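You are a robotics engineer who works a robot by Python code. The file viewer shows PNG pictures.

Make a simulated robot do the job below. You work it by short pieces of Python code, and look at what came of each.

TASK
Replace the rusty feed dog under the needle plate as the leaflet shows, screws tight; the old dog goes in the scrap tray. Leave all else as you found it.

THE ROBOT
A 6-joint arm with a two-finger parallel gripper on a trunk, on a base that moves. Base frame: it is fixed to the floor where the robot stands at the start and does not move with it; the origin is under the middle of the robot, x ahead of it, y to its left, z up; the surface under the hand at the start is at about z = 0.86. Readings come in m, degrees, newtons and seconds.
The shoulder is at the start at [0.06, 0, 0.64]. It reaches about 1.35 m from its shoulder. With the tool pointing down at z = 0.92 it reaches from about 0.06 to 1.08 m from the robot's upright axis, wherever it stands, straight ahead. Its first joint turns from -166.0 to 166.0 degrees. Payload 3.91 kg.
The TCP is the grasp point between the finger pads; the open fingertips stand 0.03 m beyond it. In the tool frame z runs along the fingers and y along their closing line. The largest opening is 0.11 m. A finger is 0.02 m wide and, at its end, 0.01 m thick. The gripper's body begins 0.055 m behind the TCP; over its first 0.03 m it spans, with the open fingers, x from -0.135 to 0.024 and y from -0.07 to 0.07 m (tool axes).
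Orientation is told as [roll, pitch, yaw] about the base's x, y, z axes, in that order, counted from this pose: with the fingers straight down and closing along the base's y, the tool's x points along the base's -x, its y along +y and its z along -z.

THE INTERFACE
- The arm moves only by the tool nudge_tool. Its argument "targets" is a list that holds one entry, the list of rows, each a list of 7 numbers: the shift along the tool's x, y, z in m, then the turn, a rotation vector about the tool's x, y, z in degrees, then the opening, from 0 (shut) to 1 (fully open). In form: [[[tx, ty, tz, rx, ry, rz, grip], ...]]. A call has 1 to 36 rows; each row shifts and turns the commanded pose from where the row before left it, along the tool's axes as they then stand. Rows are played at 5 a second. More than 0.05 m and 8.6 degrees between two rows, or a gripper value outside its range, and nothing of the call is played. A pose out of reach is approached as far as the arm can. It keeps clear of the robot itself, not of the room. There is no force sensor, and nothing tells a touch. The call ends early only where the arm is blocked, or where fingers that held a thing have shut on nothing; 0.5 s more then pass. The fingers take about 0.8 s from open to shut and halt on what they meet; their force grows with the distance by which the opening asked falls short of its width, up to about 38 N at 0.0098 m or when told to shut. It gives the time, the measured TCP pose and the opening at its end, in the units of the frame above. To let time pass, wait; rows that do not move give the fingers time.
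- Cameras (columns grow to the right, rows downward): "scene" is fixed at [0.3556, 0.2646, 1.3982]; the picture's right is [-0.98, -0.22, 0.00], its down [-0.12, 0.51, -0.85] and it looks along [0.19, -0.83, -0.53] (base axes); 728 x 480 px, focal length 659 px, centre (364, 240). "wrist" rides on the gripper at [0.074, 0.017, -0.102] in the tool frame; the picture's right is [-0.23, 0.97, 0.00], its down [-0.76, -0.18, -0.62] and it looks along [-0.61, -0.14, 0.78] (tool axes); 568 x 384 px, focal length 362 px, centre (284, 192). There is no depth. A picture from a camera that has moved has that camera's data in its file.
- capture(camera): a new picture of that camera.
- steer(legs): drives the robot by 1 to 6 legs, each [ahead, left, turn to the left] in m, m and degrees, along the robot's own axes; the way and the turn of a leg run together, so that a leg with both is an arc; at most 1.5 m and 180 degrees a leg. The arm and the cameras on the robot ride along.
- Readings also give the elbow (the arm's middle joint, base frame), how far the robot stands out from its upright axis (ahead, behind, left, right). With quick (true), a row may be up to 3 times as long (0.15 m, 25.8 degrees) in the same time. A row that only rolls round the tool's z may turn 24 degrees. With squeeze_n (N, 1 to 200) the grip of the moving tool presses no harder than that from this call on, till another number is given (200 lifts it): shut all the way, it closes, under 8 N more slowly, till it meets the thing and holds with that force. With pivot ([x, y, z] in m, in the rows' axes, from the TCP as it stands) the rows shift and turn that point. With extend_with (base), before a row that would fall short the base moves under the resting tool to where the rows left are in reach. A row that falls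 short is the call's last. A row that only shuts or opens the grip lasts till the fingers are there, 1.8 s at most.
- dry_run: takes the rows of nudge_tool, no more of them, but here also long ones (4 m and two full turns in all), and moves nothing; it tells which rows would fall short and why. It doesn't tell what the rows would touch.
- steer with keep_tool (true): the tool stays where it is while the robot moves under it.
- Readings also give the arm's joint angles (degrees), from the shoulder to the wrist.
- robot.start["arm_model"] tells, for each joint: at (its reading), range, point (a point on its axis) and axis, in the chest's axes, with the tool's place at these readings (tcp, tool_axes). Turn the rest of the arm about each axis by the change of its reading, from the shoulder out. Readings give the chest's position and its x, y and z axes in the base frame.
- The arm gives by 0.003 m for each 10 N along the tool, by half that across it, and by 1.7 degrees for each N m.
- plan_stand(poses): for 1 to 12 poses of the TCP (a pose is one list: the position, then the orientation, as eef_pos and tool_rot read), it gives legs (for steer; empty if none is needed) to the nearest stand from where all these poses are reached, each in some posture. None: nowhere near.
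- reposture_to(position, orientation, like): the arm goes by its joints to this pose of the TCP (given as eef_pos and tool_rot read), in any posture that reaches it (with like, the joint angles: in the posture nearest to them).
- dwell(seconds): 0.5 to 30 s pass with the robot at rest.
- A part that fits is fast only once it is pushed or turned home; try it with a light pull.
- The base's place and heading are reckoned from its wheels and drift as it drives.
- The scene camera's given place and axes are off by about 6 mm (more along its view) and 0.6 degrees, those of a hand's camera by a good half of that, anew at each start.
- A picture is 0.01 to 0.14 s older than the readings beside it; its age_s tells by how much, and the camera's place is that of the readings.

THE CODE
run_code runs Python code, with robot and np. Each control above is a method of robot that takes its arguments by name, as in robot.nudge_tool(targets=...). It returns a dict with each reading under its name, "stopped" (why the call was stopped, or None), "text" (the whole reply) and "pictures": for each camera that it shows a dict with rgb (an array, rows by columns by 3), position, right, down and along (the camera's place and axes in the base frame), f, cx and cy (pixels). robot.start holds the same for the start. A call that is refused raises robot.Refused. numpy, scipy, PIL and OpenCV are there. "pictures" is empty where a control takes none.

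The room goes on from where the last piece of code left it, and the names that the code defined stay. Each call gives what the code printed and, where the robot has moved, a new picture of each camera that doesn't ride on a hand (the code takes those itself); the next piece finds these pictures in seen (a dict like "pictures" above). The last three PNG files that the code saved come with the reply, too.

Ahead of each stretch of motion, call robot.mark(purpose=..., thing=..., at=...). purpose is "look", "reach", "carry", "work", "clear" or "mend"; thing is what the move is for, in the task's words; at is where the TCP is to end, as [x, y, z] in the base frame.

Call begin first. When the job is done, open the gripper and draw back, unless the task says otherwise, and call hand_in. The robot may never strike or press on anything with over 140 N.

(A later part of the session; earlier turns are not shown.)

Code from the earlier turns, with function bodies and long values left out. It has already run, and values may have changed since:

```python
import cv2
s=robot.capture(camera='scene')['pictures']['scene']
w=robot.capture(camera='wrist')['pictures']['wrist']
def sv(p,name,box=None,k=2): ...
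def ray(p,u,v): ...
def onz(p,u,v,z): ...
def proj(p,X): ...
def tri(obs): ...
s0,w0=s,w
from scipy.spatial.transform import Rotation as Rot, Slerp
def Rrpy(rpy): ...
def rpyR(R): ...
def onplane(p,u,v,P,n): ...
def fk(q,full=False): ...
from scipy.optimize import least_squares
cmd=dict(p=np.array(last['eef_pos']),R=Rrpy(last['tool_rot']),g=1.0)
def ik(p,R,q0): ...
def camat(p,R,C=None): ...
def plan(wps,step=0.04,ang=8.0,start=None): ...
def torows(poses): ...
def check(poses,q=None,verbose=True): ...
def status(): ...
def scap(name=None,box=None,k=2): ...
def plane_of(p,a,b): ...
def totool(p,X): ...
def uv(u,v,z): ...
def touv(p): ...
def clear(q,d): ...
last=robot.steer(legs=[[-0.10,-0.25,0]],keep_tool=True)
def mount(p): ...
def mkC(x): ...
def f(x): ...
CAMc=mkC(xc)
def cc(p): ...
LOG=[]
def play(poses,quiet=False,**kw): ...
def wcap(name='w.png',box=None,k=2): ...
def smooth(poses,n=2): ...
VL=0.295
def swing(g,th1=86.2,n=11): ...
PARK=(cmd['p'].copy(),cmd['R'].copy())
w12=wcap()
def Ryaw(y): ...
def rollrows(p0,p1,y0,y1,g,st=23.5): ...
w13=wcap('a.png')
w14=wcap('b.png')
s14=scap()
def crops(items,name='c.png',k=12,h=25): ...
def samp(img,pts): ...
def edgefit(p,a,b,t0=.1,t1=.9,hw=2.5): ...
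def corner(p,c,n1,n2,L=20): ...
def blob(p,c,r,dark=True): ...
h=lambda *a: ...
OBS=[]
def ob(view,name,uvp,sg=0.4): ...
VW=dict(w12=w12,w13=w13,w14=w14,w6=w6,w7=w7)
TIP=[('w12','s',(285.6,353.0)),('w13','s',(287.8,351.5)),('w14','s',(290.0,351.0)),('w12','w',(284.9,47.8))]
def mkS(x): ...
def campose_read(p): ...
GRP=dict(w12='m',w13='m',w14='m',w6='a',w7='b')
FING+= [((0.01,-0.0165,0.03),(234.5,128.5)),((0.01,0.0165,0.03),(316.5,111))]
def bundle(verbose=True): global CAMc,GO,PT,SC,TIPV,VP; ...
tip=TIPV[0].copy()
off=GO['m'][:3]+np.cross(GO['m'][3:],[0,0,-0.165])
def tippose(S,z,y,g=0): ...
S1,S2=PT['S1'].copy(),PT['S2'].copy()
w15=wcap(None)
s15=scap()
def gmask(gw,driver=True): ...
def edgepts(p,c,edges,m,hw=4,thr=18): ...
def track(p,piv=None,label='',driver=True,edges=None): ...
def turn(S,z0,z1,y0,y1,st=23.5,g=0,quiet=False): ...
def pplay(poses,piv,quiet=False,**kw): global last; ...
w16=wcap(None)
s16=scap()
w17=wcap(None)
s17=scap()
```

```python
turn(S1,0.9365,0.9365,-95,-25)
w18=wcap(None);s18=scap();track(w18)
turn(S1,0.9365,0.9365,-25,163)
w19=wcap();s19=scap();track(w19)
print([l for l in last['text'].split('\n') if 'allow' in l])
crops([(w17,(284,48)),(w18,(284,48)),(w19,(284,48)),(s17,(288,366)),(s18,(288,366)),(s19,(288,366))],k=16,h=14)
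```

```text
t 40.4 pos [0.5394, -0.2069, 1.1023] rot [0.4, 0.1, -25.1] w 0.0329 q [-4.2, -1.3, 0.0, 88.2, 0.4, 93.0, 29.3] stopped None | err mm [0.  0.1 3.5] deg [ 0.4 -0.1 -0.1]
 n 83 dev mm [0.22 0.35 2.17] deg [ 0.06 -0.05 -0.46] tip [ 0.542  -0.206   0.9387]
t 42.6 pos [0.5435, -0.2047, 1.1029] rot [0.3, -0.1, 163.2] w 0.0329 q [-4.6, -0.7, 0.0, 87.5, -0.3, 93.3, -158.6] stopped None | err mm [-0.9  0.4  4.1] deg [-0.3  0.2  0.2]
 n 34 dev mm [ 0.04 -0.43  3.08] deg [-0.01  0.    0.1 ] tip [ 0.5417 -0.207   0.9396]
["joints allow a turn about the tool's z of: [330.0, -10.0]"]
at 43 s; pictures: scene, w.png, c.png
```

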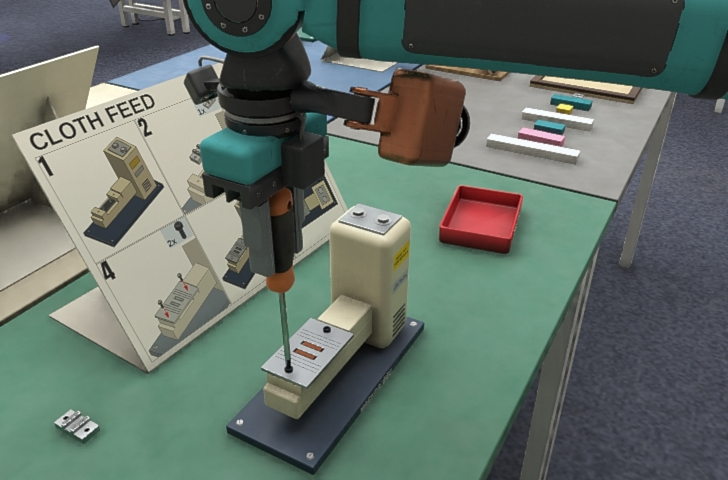

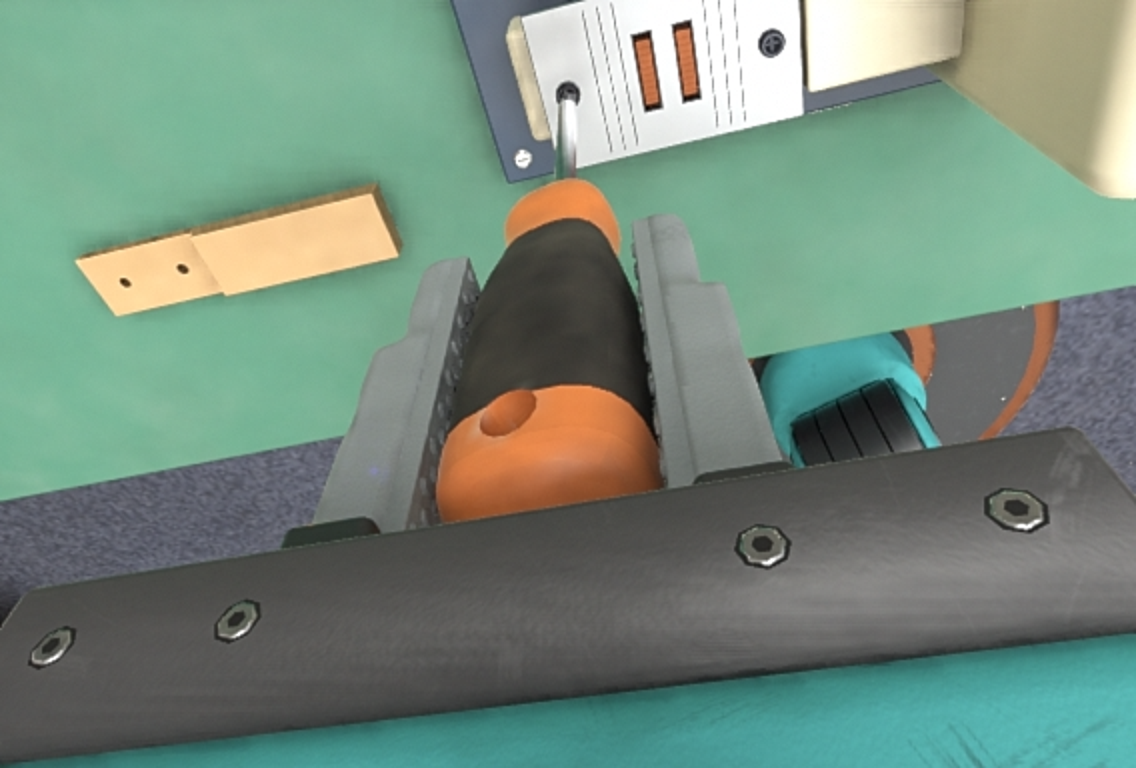

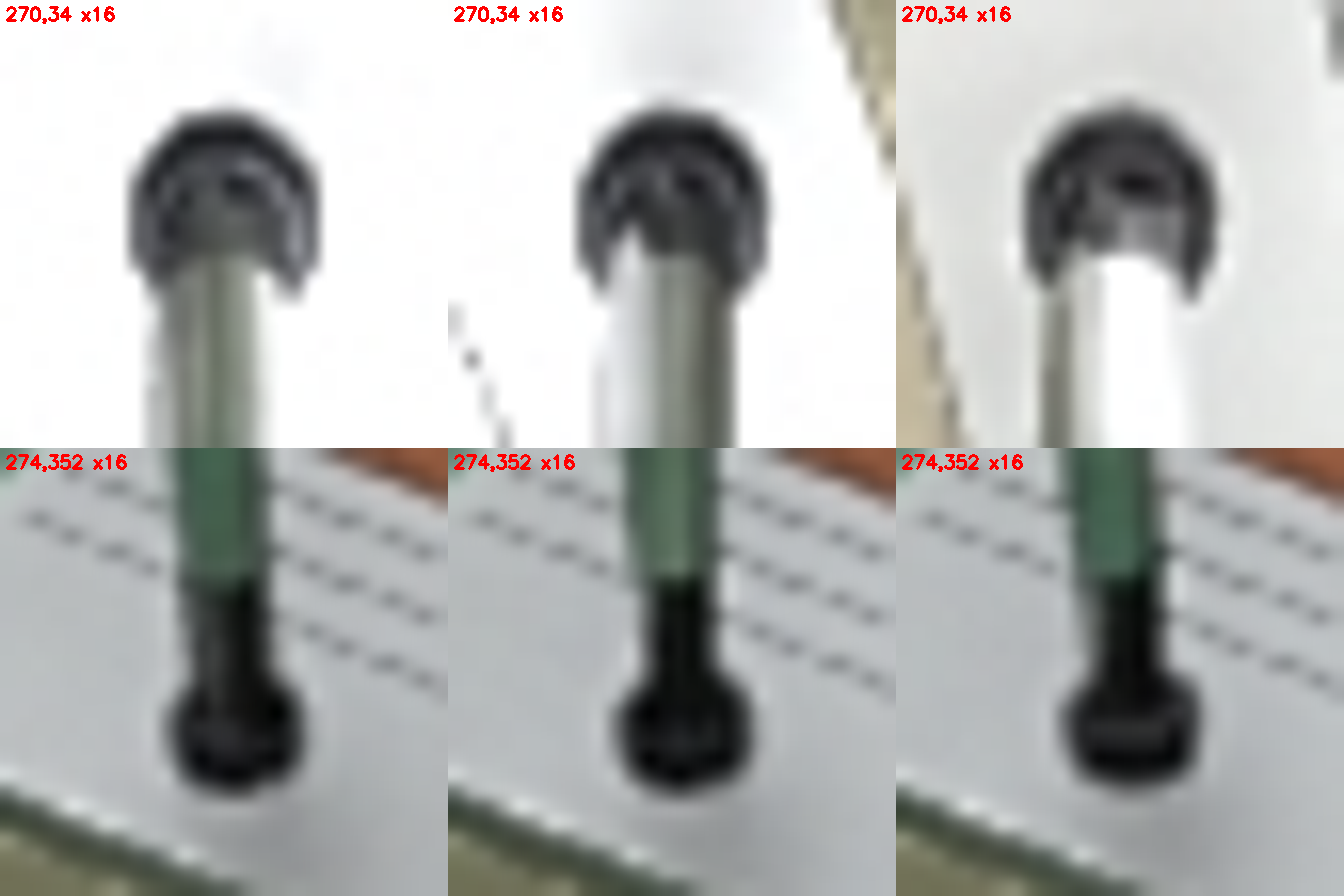

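```python
def turnposes(S,z0,z1,y0,y1,st=23.5,g=0):
    return [tippose(S,z0+(z1-z0)*t,y0+(y1-y0)*t,g) for t in np.linspace(0,1,int(np.ceil(abs(y1-y0)/st-1e-6))+1)[1:]]
pplay([tippose(S1,0.942,163),tippose(S1,0.949,163)]+turnposes(S1,0.949,0.949,163,-152),tip)
w20=wcap(None);s20=scap();track(w20)
crops([(w14,(284,40)),(w20,(284,44)),(w19,(385,22)),(s14,(288,366)),(s20,(288,366))],k=16,h=14)
```

```text
t 46.2 pos [0.5447, -0.2047, 1.1119] rot [-0.1, 0.0, -151.7] w 0.0329 q [-4.6, -0.7, 0.0, 86.4, 0.2, 94.2, 156.3] stopped None | err mm [ 1.8 -1.   0.6] deg [0.1 0.  0.3]
 n 72 dev mm [ 1.37  0.55 -0.59] deg [0.04 0.03 0.52] tip [ 0.543  -0.2059  0.9484]
at 46 s; pictures: scene, c.png
```

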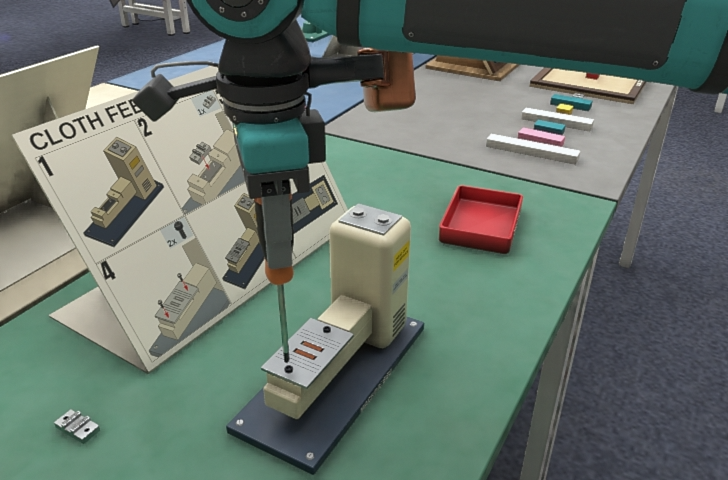

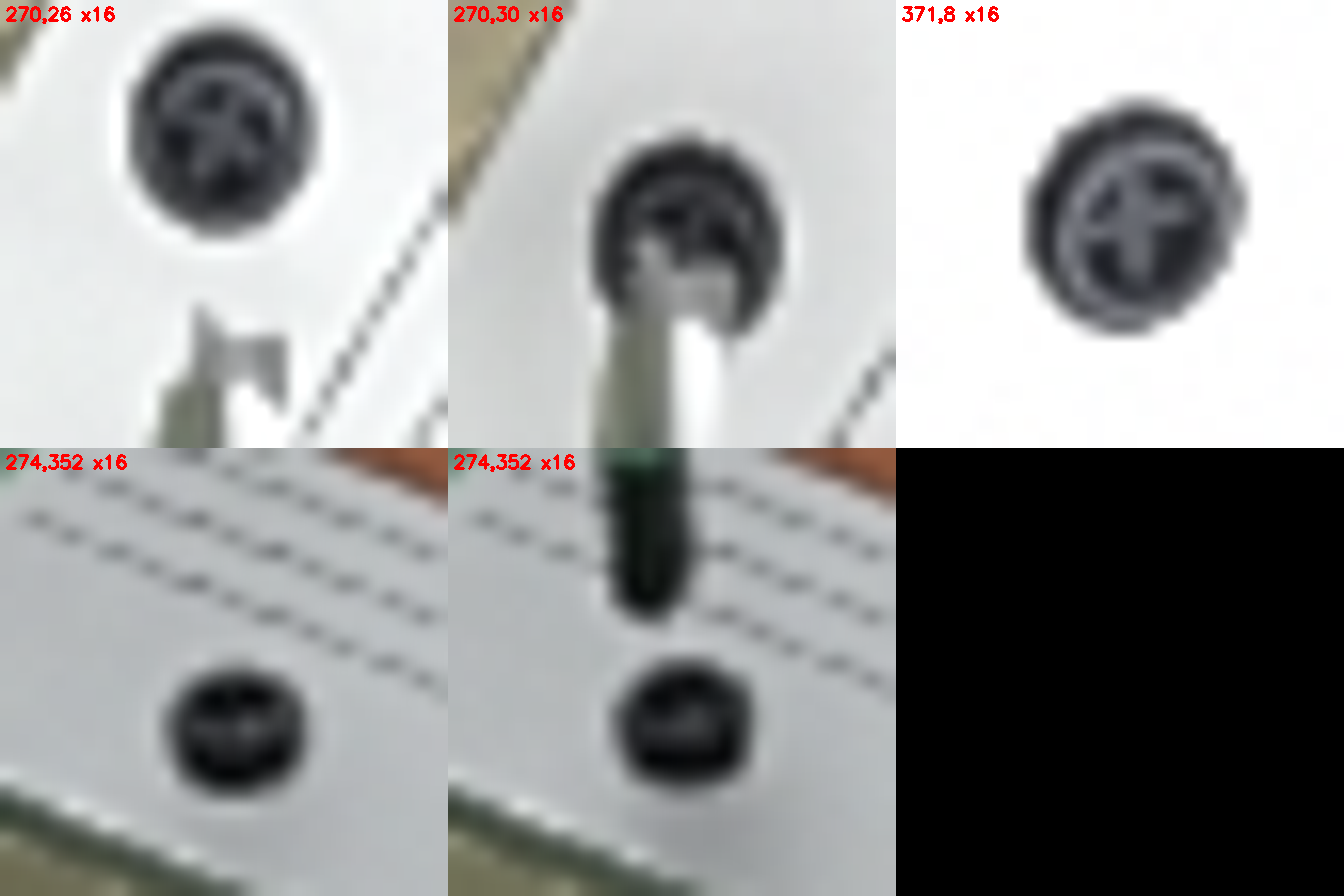

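```python
def rise(sp,S,guess=0.0,r=5.6):
    c0=blob(s0,proj(SC,S),r);c=blob(sp,proj(SC,S+[0,0,guess]),r);c=blob(sp,c,r)
    J=(proj(SC,S+[0,0,.005])-proj(SC,S))/.005;d=c-c0
    return d@J/(J@J),np.round(d,2)
print(rise(s20,S1),rise(s14,S1),rise(s20,S2))
```

```text
(np.float64(0.0005351102794294984), array([ 0.04, -0.4 ])) (np.float64(-1.4517563440299032e-05), array([0.02, 0.01])) (np.float64(5.5364641625561945e-06), array([ 0., -0.]))
at 46 s; pictures: none, as the robot has not moved
```

```python
ZC=0.9386   # bit's height in a seated screw
def unstroke(S,h0,ya=-113,yb=163,press=0.002,first=False):
    z=ZC+h0
    ps=(turnposes(S,z+.008,z+.004,first,ya) if first else [tippose(S,z+.003,ya)])+[tippose(S,z-press,ya)]+turnposes(S,z-press,z-press+.0005,ya,yb)+[tippose(S,z+.004,yb),tippose(S,z+.010,yb)]+turnposes(S,z+.010,z+.010,yb,ya)
    return pplay(ps,tip,True)
h1=0.00054
for i in range(2):
    ok=unstroke(S1,h1,first=-152 if i==0 else False)
    w=wcap(None);s=scap();track(w);h1,d=rise(s,S1,h1+.0005);print(i,ok,'rise',round(h1*1e3,2),d)
    if not ok: break
crops([(w,(284,44)),(s,(288,364))],k=16,h=16)
```

```text
Traceback (most recent call last):
  File "code29", line 9, in <module>
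    ok=unstroke(S1,h1,first=-152 if i==0 else False)
  File "code29", line 6, in unstroke
    return pplay(ps,tip,True)
  File "code25", line 48, in pplay
    last=robot.nudge_tool(targets=[rows],pivot=[float(x) for x in piv],**kw)
Refused: row 1 steps farther than a row can; nothing moved
at 46 s; pictures: scene
```

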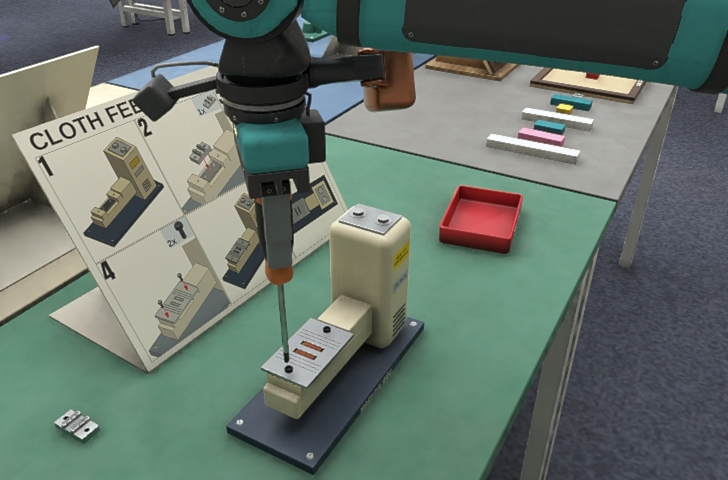

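```python
def tipz(): return (cmd['p']+off+cmd['R']@tip)[2]
def unstroke(S,h0,ya=-113,yb=163,press=0.0017,first=False):
    z=ZC+h0;zc=tipz()
    ps=(turnposes(S,zc,zc,first,ya) if first else [])+[tippose(S,z+.003,ya),tippose(S,z-press,ya)]+turnposes(S,z-press,z-press,ya,yb)+[tippose(S,z+.004,yb),tippose(S,z+.010,yb)]+turnposes(S,z+.010,z+.010,yb,ya)
    return pplay(ps,tip,True)
for i in range(2):
    ok=unstroke(S1,h1,first=-152 if i==0 else False)
    w=wcap(None);s=scap();track(w);h1,d=rise(s,S1,h1+.0005);print(i,ok,'rise',round(h1*1e3,2),d)
    if not ok: break
crops([(w,(284,44)),(s,(288,364))],k=16,h=16)
```

```text
n 35 dev mm [ 0.76 -0.03  0.6 ] deg [-0.   -0.02 -0.12] tip [ 0.5425 -0.2065  0.9497]
0 True rise 1.11 [-0.02 -0.83]
 n 35 dev mm [-0.02 -0.14 -0.23] deg [-0.   -0.   -0.12] tip [ 0.5417 -0.2067  0.9495]
1 True rise 1.57 [-0.02 -1.17]
at 59 s; pictures: scene, c.png
```

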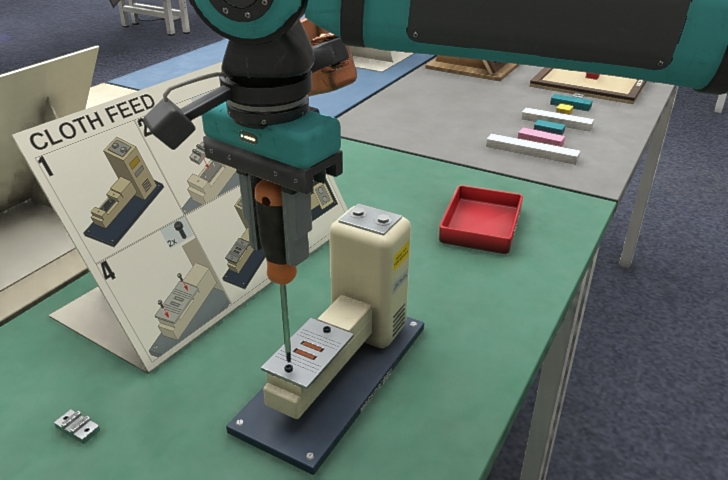

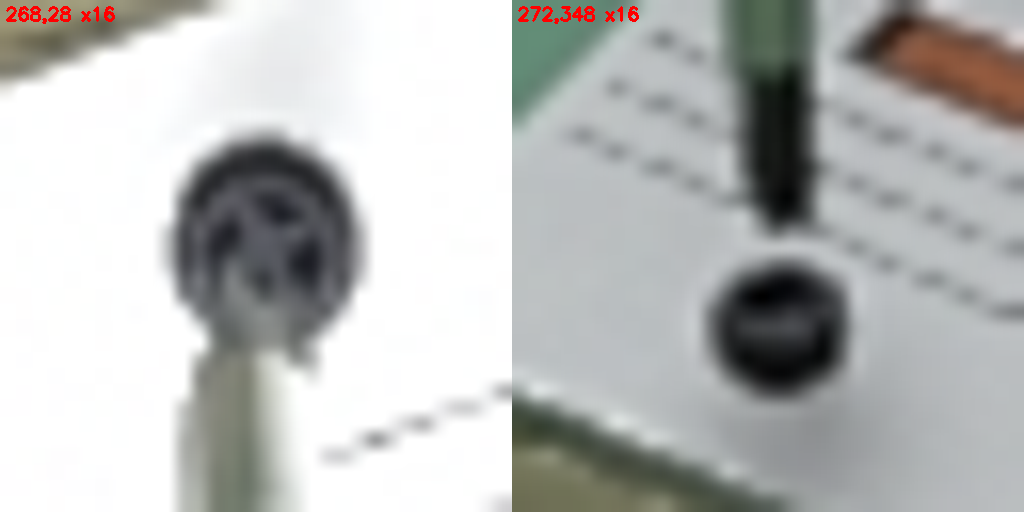

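```python
hist=[]
def unloop(S,h,n,**kw):
    global w,s
    for i in range(n):
        ok=unstroke(S,h,**kw)
        w=wcap(None);s=scap();track(w);hn,d=rise(s,S,h+.0005);print(i,ok,'rise',round(hn*1e3,2),d,'t',last['t']);hist.append((w,s))
        stop=(not ok) or not(0.00028<hn-h<0.0009) or abs(d[0])>0.6
        h=hn
        if stop: break
    crops([(w,(284,44)),(s,proj(SC,S+[0,0,h+.005]))],k=16,h=16)
    return h
h1=unloop(S1,h1,5)
```

```text
n 35 dev mm [-0.12  0.79 -0.49] deg [ 0.01  0.   -0.11] tip [ 0.5416 -0.2057  0.9497]
0 True rise 1.94 [-0.07 -1.44] t 65.0
 n 35 dev mm [0.13 0.22 0.18] deg [ 0.01 -0.01 -0.23] tip [ 0.5418 -0.2063  0.9507]
1 True rise 2.3 [-0.11 -1.7 ] t 71.2
 n 35 dev mm [0.77 0.17 0.62] deg [ 0.   -0.02 -0.1 ] tip [ 0.5425 -0.2063  0.9515]
2 True rise 2.44 [ 0.03 -1.82] t 77.3
at 77 s; pictures: scene, c.png
```

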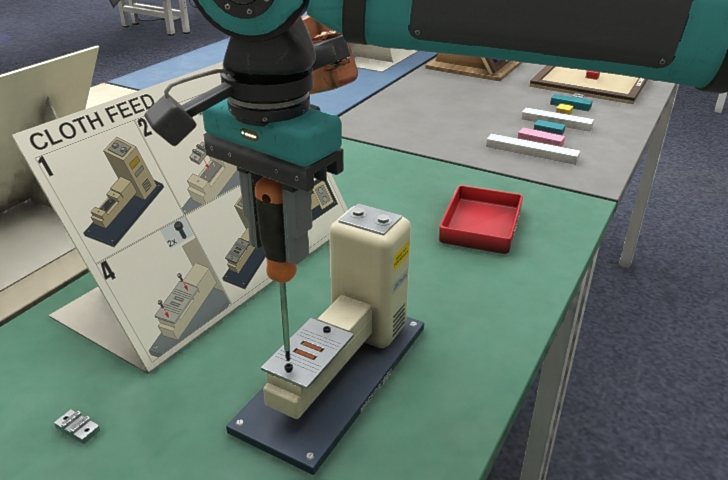

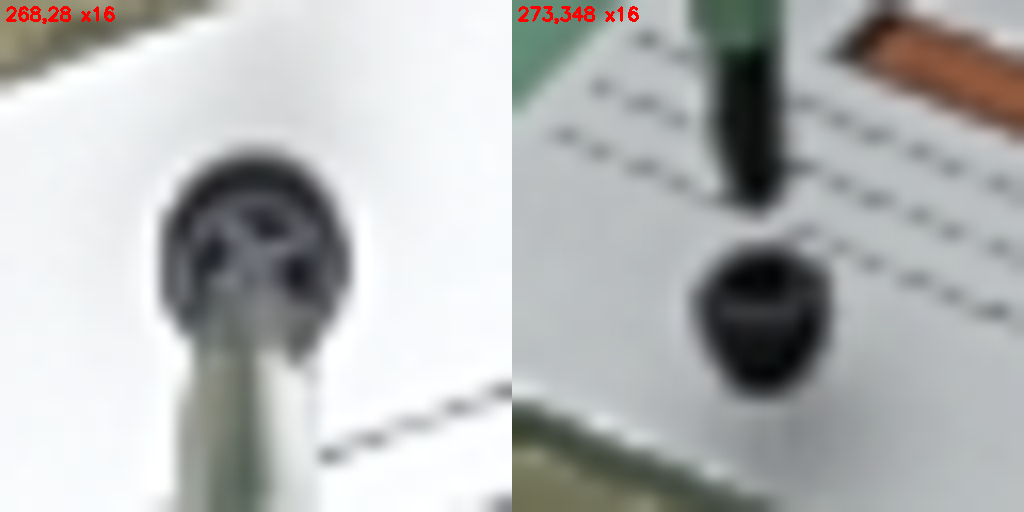

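```python
def toparc(sp,c):
    g=sp['rgb'].astype(float).mean(2);P=[];c=np.array(c,float)
    for it in range(2):
        P=[]
        for a in np.radians(np.arange(-90,91,10)):
            d=np.array([np.sin(a),-np.cos(a)]);rs=np.arange(2,6,.05);v=samp(g,c+rs[:,None]*d);th=100
            j=np.argmax(v>th)
            if j>0: P.append(c+rs[j]*d)
        P=np.array(P);c=least_squares(lambda x:np.hypot((P[:,0]-x[0])/4.15,(P[:,1]-x[1])/3.85)*4-4,c,loss='soft_l1',f_scale=.2).x
    return c
def rise(sp,S,guess=0.0):
    c0=toparc(s0,proj(SC,S));c=toparc(sp,proj(SC,S+[0,0,guess]))
    J=(proj(SC,S+[0,0,.005])-proj(SC,S))/.005;d=c-c0
    return d@J/(J@J),np.round(d,2)
print(rise(s20,S1))
for (w_,s_),g in zip(hist,(.0021,.0026,.0031)): print(rise(s_,S1,g))
```

```text
(np.float64(0.0008296461307604515), array([ 0.03, -0.62]))
(np.float64(0.0025519107964020343), array([-0.13, -1.89]))
(np.float64(0.003260129858946528), array([-0.15, -2.42]))
(np.float64(0.003492127301187019), array([-0.01, -2.6 ]))
at 77 s; pictures: none, as the robot has not moved
```

```python
def unloop(S,h,n,ya=-113,yb=163,press=0.0017,zref=0.9390):
    global w,s
    for i in range(n):
        z=ZC+h
        ok=pplay([tippose(S,z+.003,ya),tippose(S,z-press,ya)]+turnposes(S,z-press,z-press,ya,yb),tip,True)
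        wa=wcap(None);sa=scap();track(wa,label='pressed');hn=(wa['ep']+wa['eR']@tip)[2]-zref
        if ok: ok=pplay([tippose(S,z+.004,yb),tippose(S,z+.0105,yb)]+turnposes(S,z+.0105,z+.0105,yb,ya),tip,True)
        w=wcap(None);s=scap();hs,d=rise(s,S,hn);print(i,ok,'rise bit',round(hn*1e3,2),'scene',round(hs*1e3,2),d,'t',last['t']);hist.append((w,s,wa,sa))
        stop=(not ok) or (i>0 and not(0.00025<hn-h<0.001)) or abs(d[0])>0.6 or abs(hs-hn)>.001
        h=hn
        if stop: break
    crops([(w,(284,44)),(s,proj(SC,S+[0,0,h+.005]))],k=16,h=16)
    return h
h1=unloop(S1,0.0034,3)
```

```text
pressed n 33 dev mm [ 0.02 -0.21  1.24] deg [ 0.    0.   -0.03] tip [ 0.5417 -0.2067  0.9415]
0 True rise bit 2.54 scene 3.21 [-0.22 -2.37] t 84.0
pressed n 33 dev mm [ 0.2  -0.31  2.89] deg [-0.01 -0.   -0.27] tip [ 0.5419 -0.2068  0.9423]
1 True rise bit 3.34 scene 3.6 [-0.31 -2.66] t 90.8
pressed n 33 dev mm [ 0.21 -0.28  1.58] deg [-0.   -0.    0.03] tip [ 0.5419 -0.2068  0.9418]
2 True rise bit 2.82 scene 3.24 [-0.45 -2.38] t 97.5
at 97 s; pictures: scene, c.png
```

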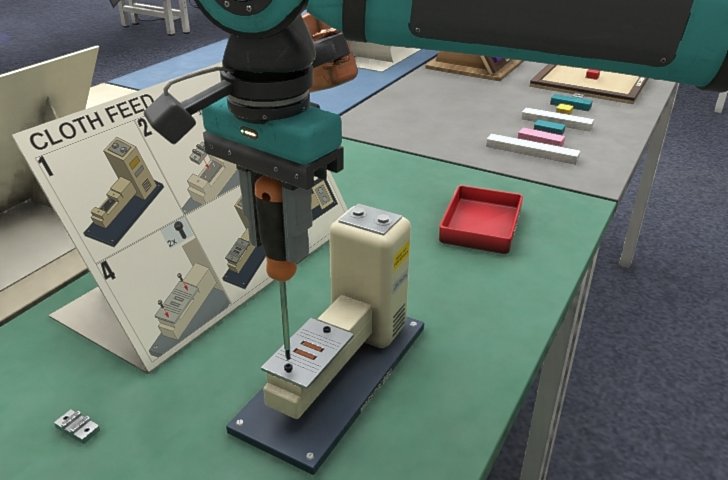

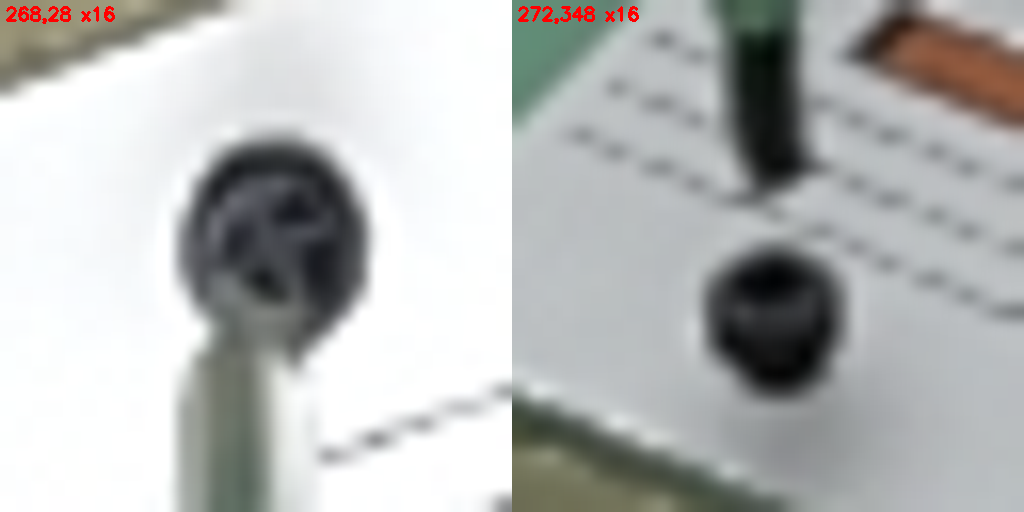

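```python
robot.mark(purpose='work',thing='rear screw',at=tippose(S2,ZC,-124)[0].tolist())
play(smooth(plan([tippose((S1+S2)/2,0.956,-118)+(0.02,),tippose(S2,0.948,-124)+(0.02,)]),1))
w=wcap(None);s=scap();track(w);print(S2)
crops([(w,(284,44)),(s,proj(SC,S2+[0,0,.005]))],k=16,h=16)
```

```text
t 98.9 pos [0.5223, -0.2738, 1.1102] rot [0.0, 0.0, -123.7] w 0.0328 q [2.4, -3.0, 0.0, 89.1, -0.1, 93.6, 121.4] stopped None | err mm [ 1.  -0.9 -0.1] deg [0.  0.  0.3]
 n 23 dev mm [ 1.23 -1.53  0.6 ] deg [-0.01 -0.02  0.13] tip [ 0.5227 -0.2774  0.9486]
[ 0.5214 -0.2759  0.938 ]
at 99 s; pictures: scene, c.png
```

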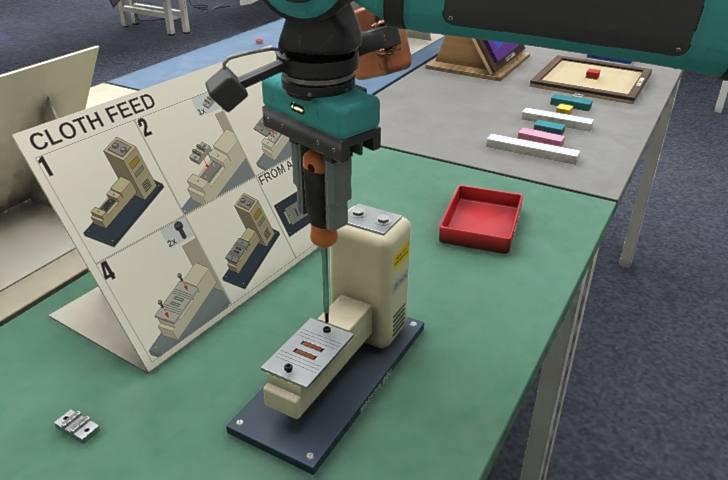

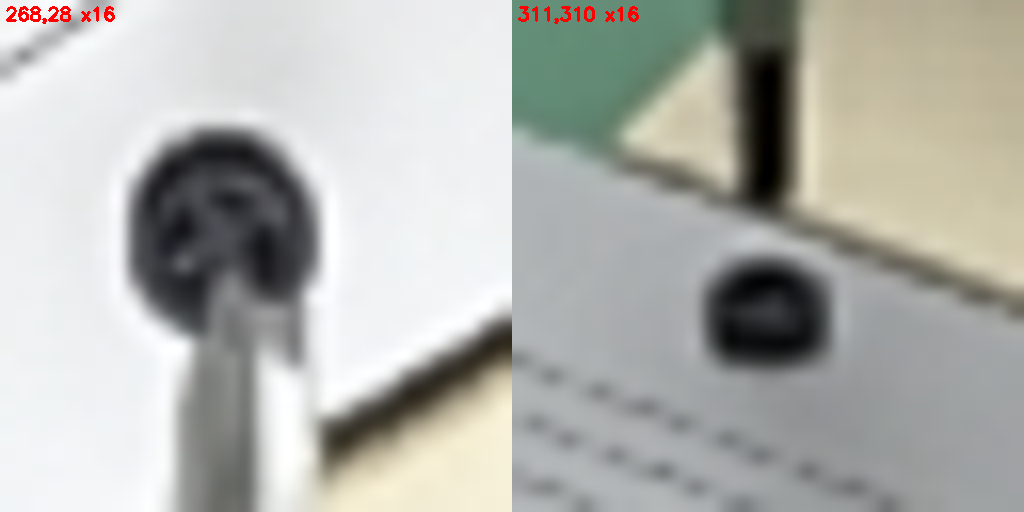

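```python
off0=off.copy();off=off0+[0.0009,-0.0011,0]
play([tippose(S2,0.9425,-124)])
w=wcap(None);s=scap();track(w);print(S2)
crops([(w,(284,44)),(s,proj(SC,S2+[0,0,.005]))],k=16,h=16)
```

```text
t 99.5 pos [0.5202, -0.2722, 1.1066] rot [0.0, 0.0, -123.7] w 0.0328 q [2.2, -3.2, 0.0, 89.8, -0.1, 93.1, 121.5] stopped None | err mm [-0.2 -0.4  1.8] deg [0.  0.  0.3]
 n 24 dev mm [ 1.49 -0.8   1.19] deg [-0.01 -0.01  0.16] tip [ 0.522  -0.2756  0.9437]
[ 0.5214 -0.2759  0.938 ]
at 99 s; pictures: scene, c.png
```

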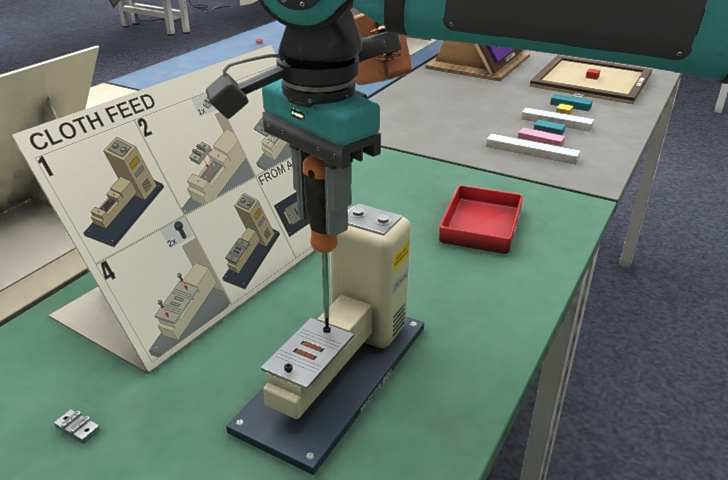

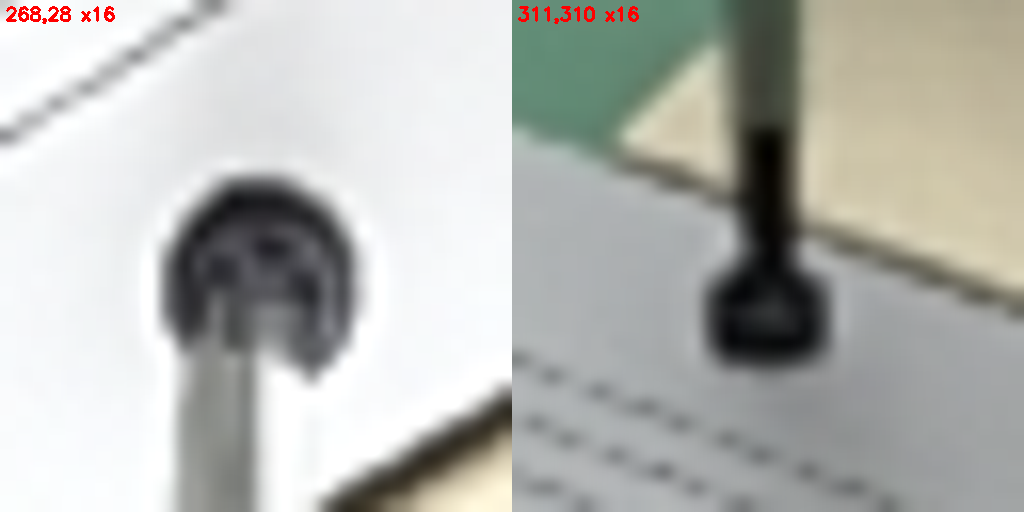

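```python
off=off0+[0.0009,-0.0009,0.0005]
def cyc(S,h,ya,yb,back,press=0.002):
    z=ZC+h;ps=[]
    if back: ps+=[tippose(S,z+.004,yb),tippose(S,z+.009,yb)]+turnposes(S,z+.009,z+.009,yb,ya)+[tippose(S,z+.003,ya)]
    ps+=[tippose(S,z-press,ya)]+turnposes(S,z-press,z-press,ya,yb)
    return pplay(ps,tip,True)
zs=[]
for i in range(6):
    ok=cyc(S2,0.00056*i,-124,152,i>0)
    w=wcap(None);s=scap();track(w);zs.append((w['ep']+w['eR']@tip)[2]);hist.append((w,s))
    if not ok or (i>0 and zs[-1]-zs[-2]<0.00015): break
print(np.round((np.array(zs)-0.939)*1e3,2))
crops([(w,(284,44)),(s,proj(SC,S2+[0,0,.005]))],k=16,h=16)
```

```text
n 51 dev mm [ 0.12  1.56 -4.48] deg [ 0.01  0.02 -0.05] tip [ 0.5206 -0.2734  0.9316]
 n 54 dev mm [-0.04 -0.96 -0.24] deg [-0.01  0.04 -0.45] tip [ 0.5204 -0.276   0.9364]
 n 53 dev mm [ 0.03 -1.13  0.47] deg [-0.01  0.03 -0.35] tip [ 0.5204 -0.2761  0.9377]
 n 53 dev mm [ 0.18 -1.06  0.67] deg [-0.01  0.03 -0.11] tip [ 0.5206 -0.2761  0.9385]
 n 53 dev mm [ 0.09 -1.17  0.98] deg [-0.01  0.04 -0.35] tip [ 0.5205 -0.2762  0.9393]
 n 64 dev mm [ 0.72 -1.51  4.12] deg [ 0.04 -0.01 -0.27] tip [ 0.5213 -0.2763  0.943 ]
[-7.37 -2.58 -1.3  -0.55  0.32  4.02]
at 133 s; pictures: scene, c.png
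```

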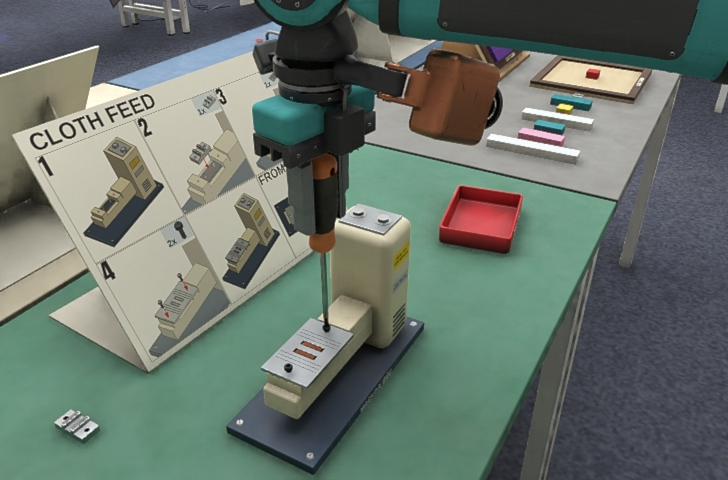

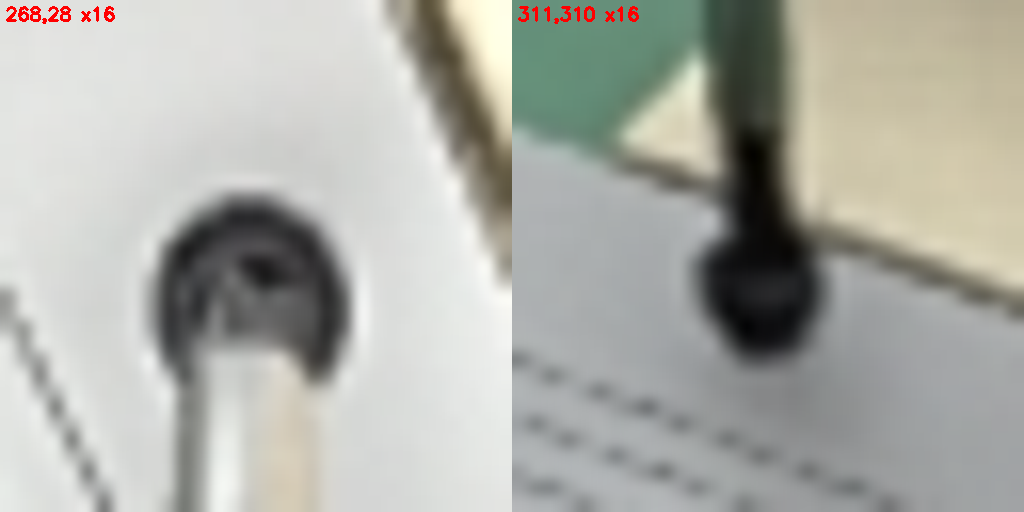

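```python
def shift(pa,pb,box,mode=cv2.MOTION_TRANSLATION):
    g=lambda p:cv2.cvtColor(p['rgb'],cv2.COLOR_RGB2GRAY).astype(np.float32)
    x0,y0,x1,y1=box;W=np.float32([[1,0,x0],[0,1,y0]])
    c,W=cv2.findTransformECC(g(pa)[y0:y1,x0:x1],g(pb),W,mode,(3,100,1e-6),None,3)
    return W[:,2]-[x0,y0]
H=hist[-6:]
X=cmd['p']+[0,0,.06];J=(proj(SC,X+[0,0,.001])-proj(SC,X));print(J)
for w_,s_ in H: d=shift(H[0][1],s_,(262,108,325,165));d2=shift(H[0][1],s_,(312,225,333,247));print(np.round(d,2),round(d[1]/J[1],2),np.round(d2,2),round(s_['tp'][2]*1e3,1))
crops([(s_,(327,326)) for _,s_ in H],k=20,h=11)
```

```text
[-0.0362 -1.0225]
[ 0.01 -0.04] 0.04 [-0.02 -0.02] 1102.6
[-1.9   0.35] -0.35 [-0.96 -0.02] 1102.8
[-1.6  -1.27] 1.24 [-0.91 -1.18] 1102.8
[ 0.57 -1.41] 1.38 [ 0.08 -1.26] 1104.2
[ 0.5  -2.38] 2.33 [ 0.09 -1.92] 1106.4
[-1.4  -1.93] 1.89 [-0.88 -1.82] 1105.7
at 133 s; pictures: c.png
```

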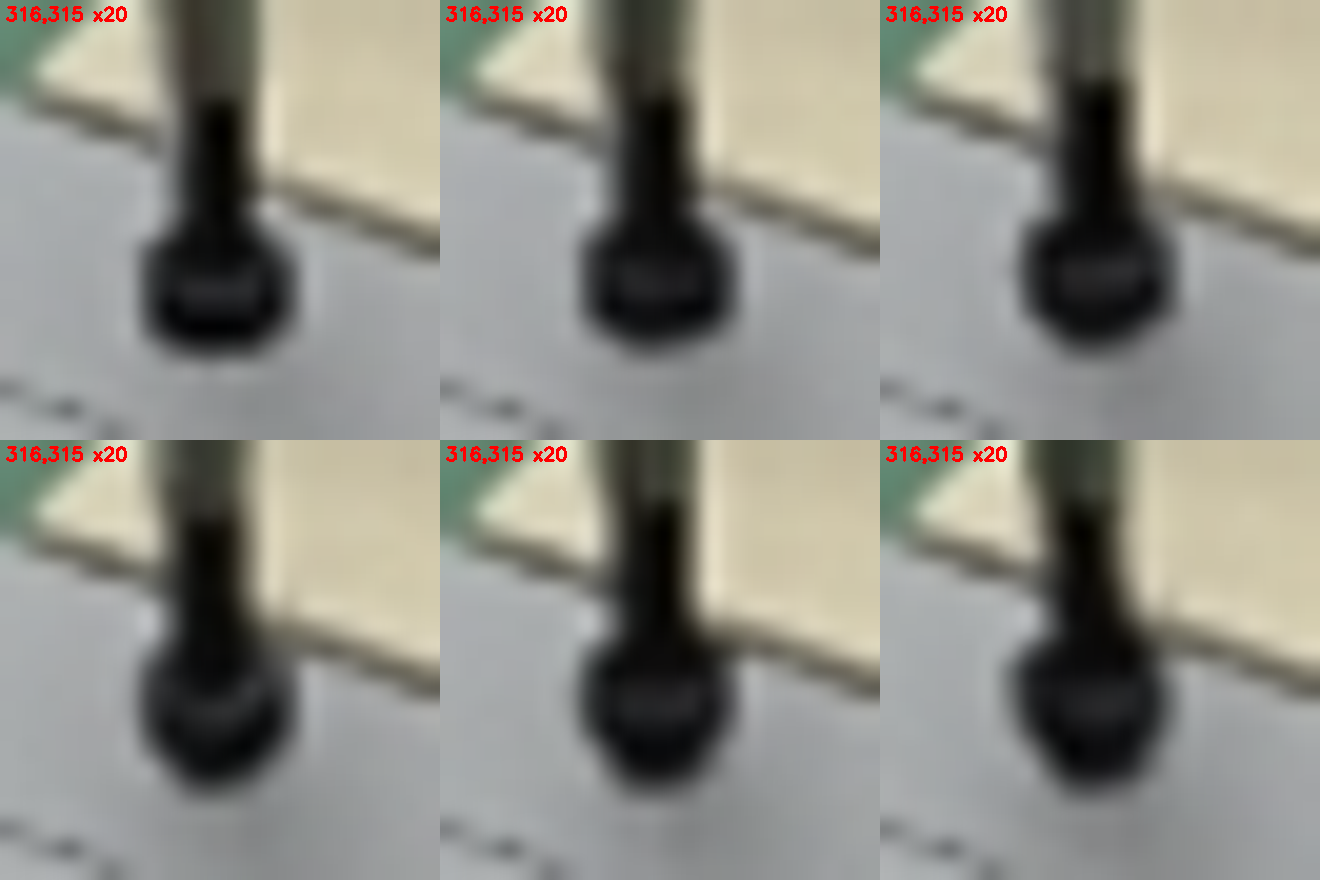

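```python
robot.mark(purpose='carry',thing='screwdriver',at=PARK[0].tolist())
ps=plan([(cmd['p']+[0,0,.012],None,0,0.006)])
ps2=plan([(uv(0.57,-0.09,1.145),Ryaw(125),0),(uv(0.54,0.02,1.15),Ryaw(55),0),(uv(0.50,0.12,1.10),Rrpy([0,-20,0]),0),(uv(0.412,VL,0.915),Rrpy([0,-84,-16.4]),0,0.045)],ang=8.4,start=dict(p=ps[-1][0],R=ps[-1][1],g=0))
ps=ps+smooth(ps+ps2)[len(ps):]
ps+=plan([(PARK[0]+[0,0,.012],PARK[1],0,0.016),(PARK[0],PARK[1],0,0.006)],start=dict(p=ps[-1][0],R=ps[-1][1],g=0))
check(ps);play(ps);w=wcap()
```

```text
n 34 end [-56.   9.   0. 123. -99.  74. 133.] min [ -56.   -8.    0.   83.  -99.   51. -155.] max [  3.   9.   0. 123.   1.  98. 133.]
t 141.3 pos [0.4788, 0.166, 0.8757] rot [-1.7, -86.2, -14.4] w 0.0327 q [-55.9, 8.2, 0.0, 123.3, -99.2, 74.1, 132.2] stopped None | err mm [ 0.3 -0.7  2.6] deg [-0.1  0.   0.3]
at 141 s; pictures: scene, w.png
```

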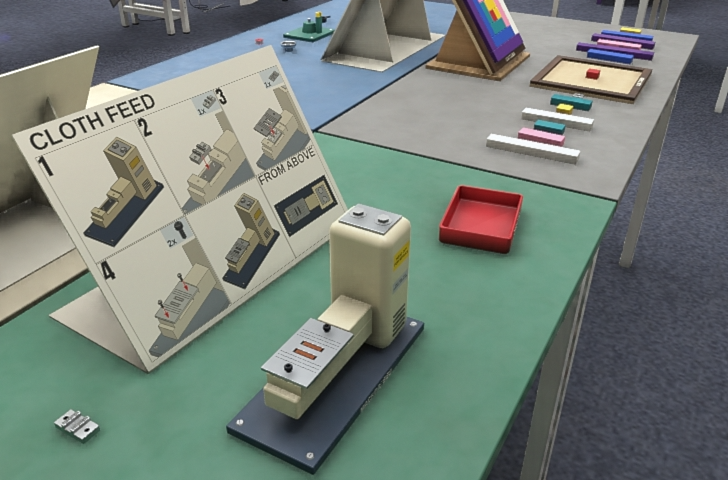

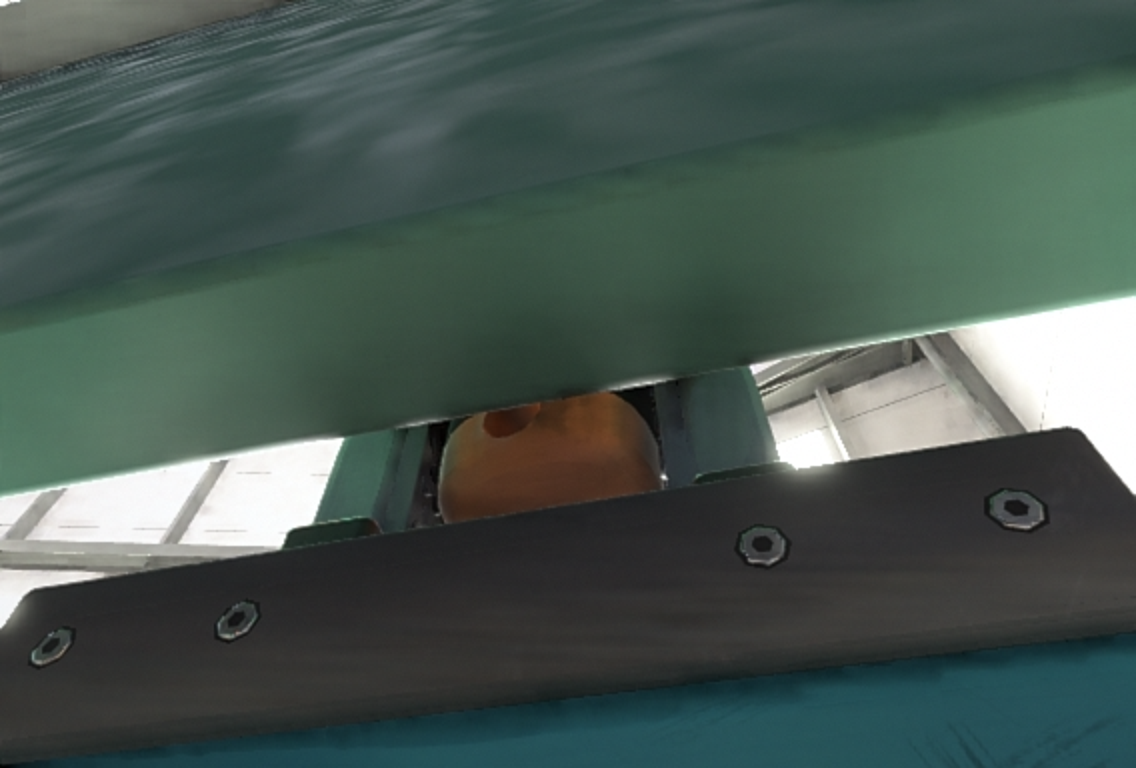

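```python
robot.mark(purpose='clear',thing='screwdriver',at=uv(0.412,VL,0.92).tolist())
play(plan([(None,None,0.42)]));wp=wcap(None)
YM=73.6;RM=Ryaw(YM)
robot.mark(purpose='reach',thing='front screw',at=[S1[0],S1[1],0.968])
ps=smooth(plan([(uv(0.412,VL,0.925),Rrpy([0,-78,-16.4]),0.42,0.02),(uv(0.48,0.15,1.01),Rrpy([0,-28,20]),0.3),((S1[0],S1[1],1.0),Ryaw(68),0.2),((S1[0],S1[1],0.983),RM,0.2,0.01)],ang=8.4))
check(ps);play(ps)
w21=wcap();s21=scap('a.png',(240,310,360,400),10)
```

```text
t 141.8 pos [0.4796, 0.1653, 0.8773] rot [-2.4, -86.0, -13.7] w 0.0466 q [-55.9, 8.2, 0.0, 123.2, -99.1, 74.1, 132.1] stopped None | err mm [ 1.1 -1.4  4.2] deg [-0.1  0.2  0.3]
n 20 end [ -4.  -1.   0. 101.   0.  80. -70.] min [-56. -10.   0.  99. -96.  40. -70.] max [ -4.   7.   0. 122.   5.  82. 129.]
t 147.1 pos [0.5433, -0.2074, 0.9849] rot [0.1, 0.0, 73.6] w 0.0234 q [-4.3, -1.3, 0.0, 100.5, 0.1, 80.7, -69.3] stopped None | err mm [ 1.6 -0.9  1.9] deg [0.  0.1 0. ]
at 147 s; pictures: scene, w.png, a.png
```

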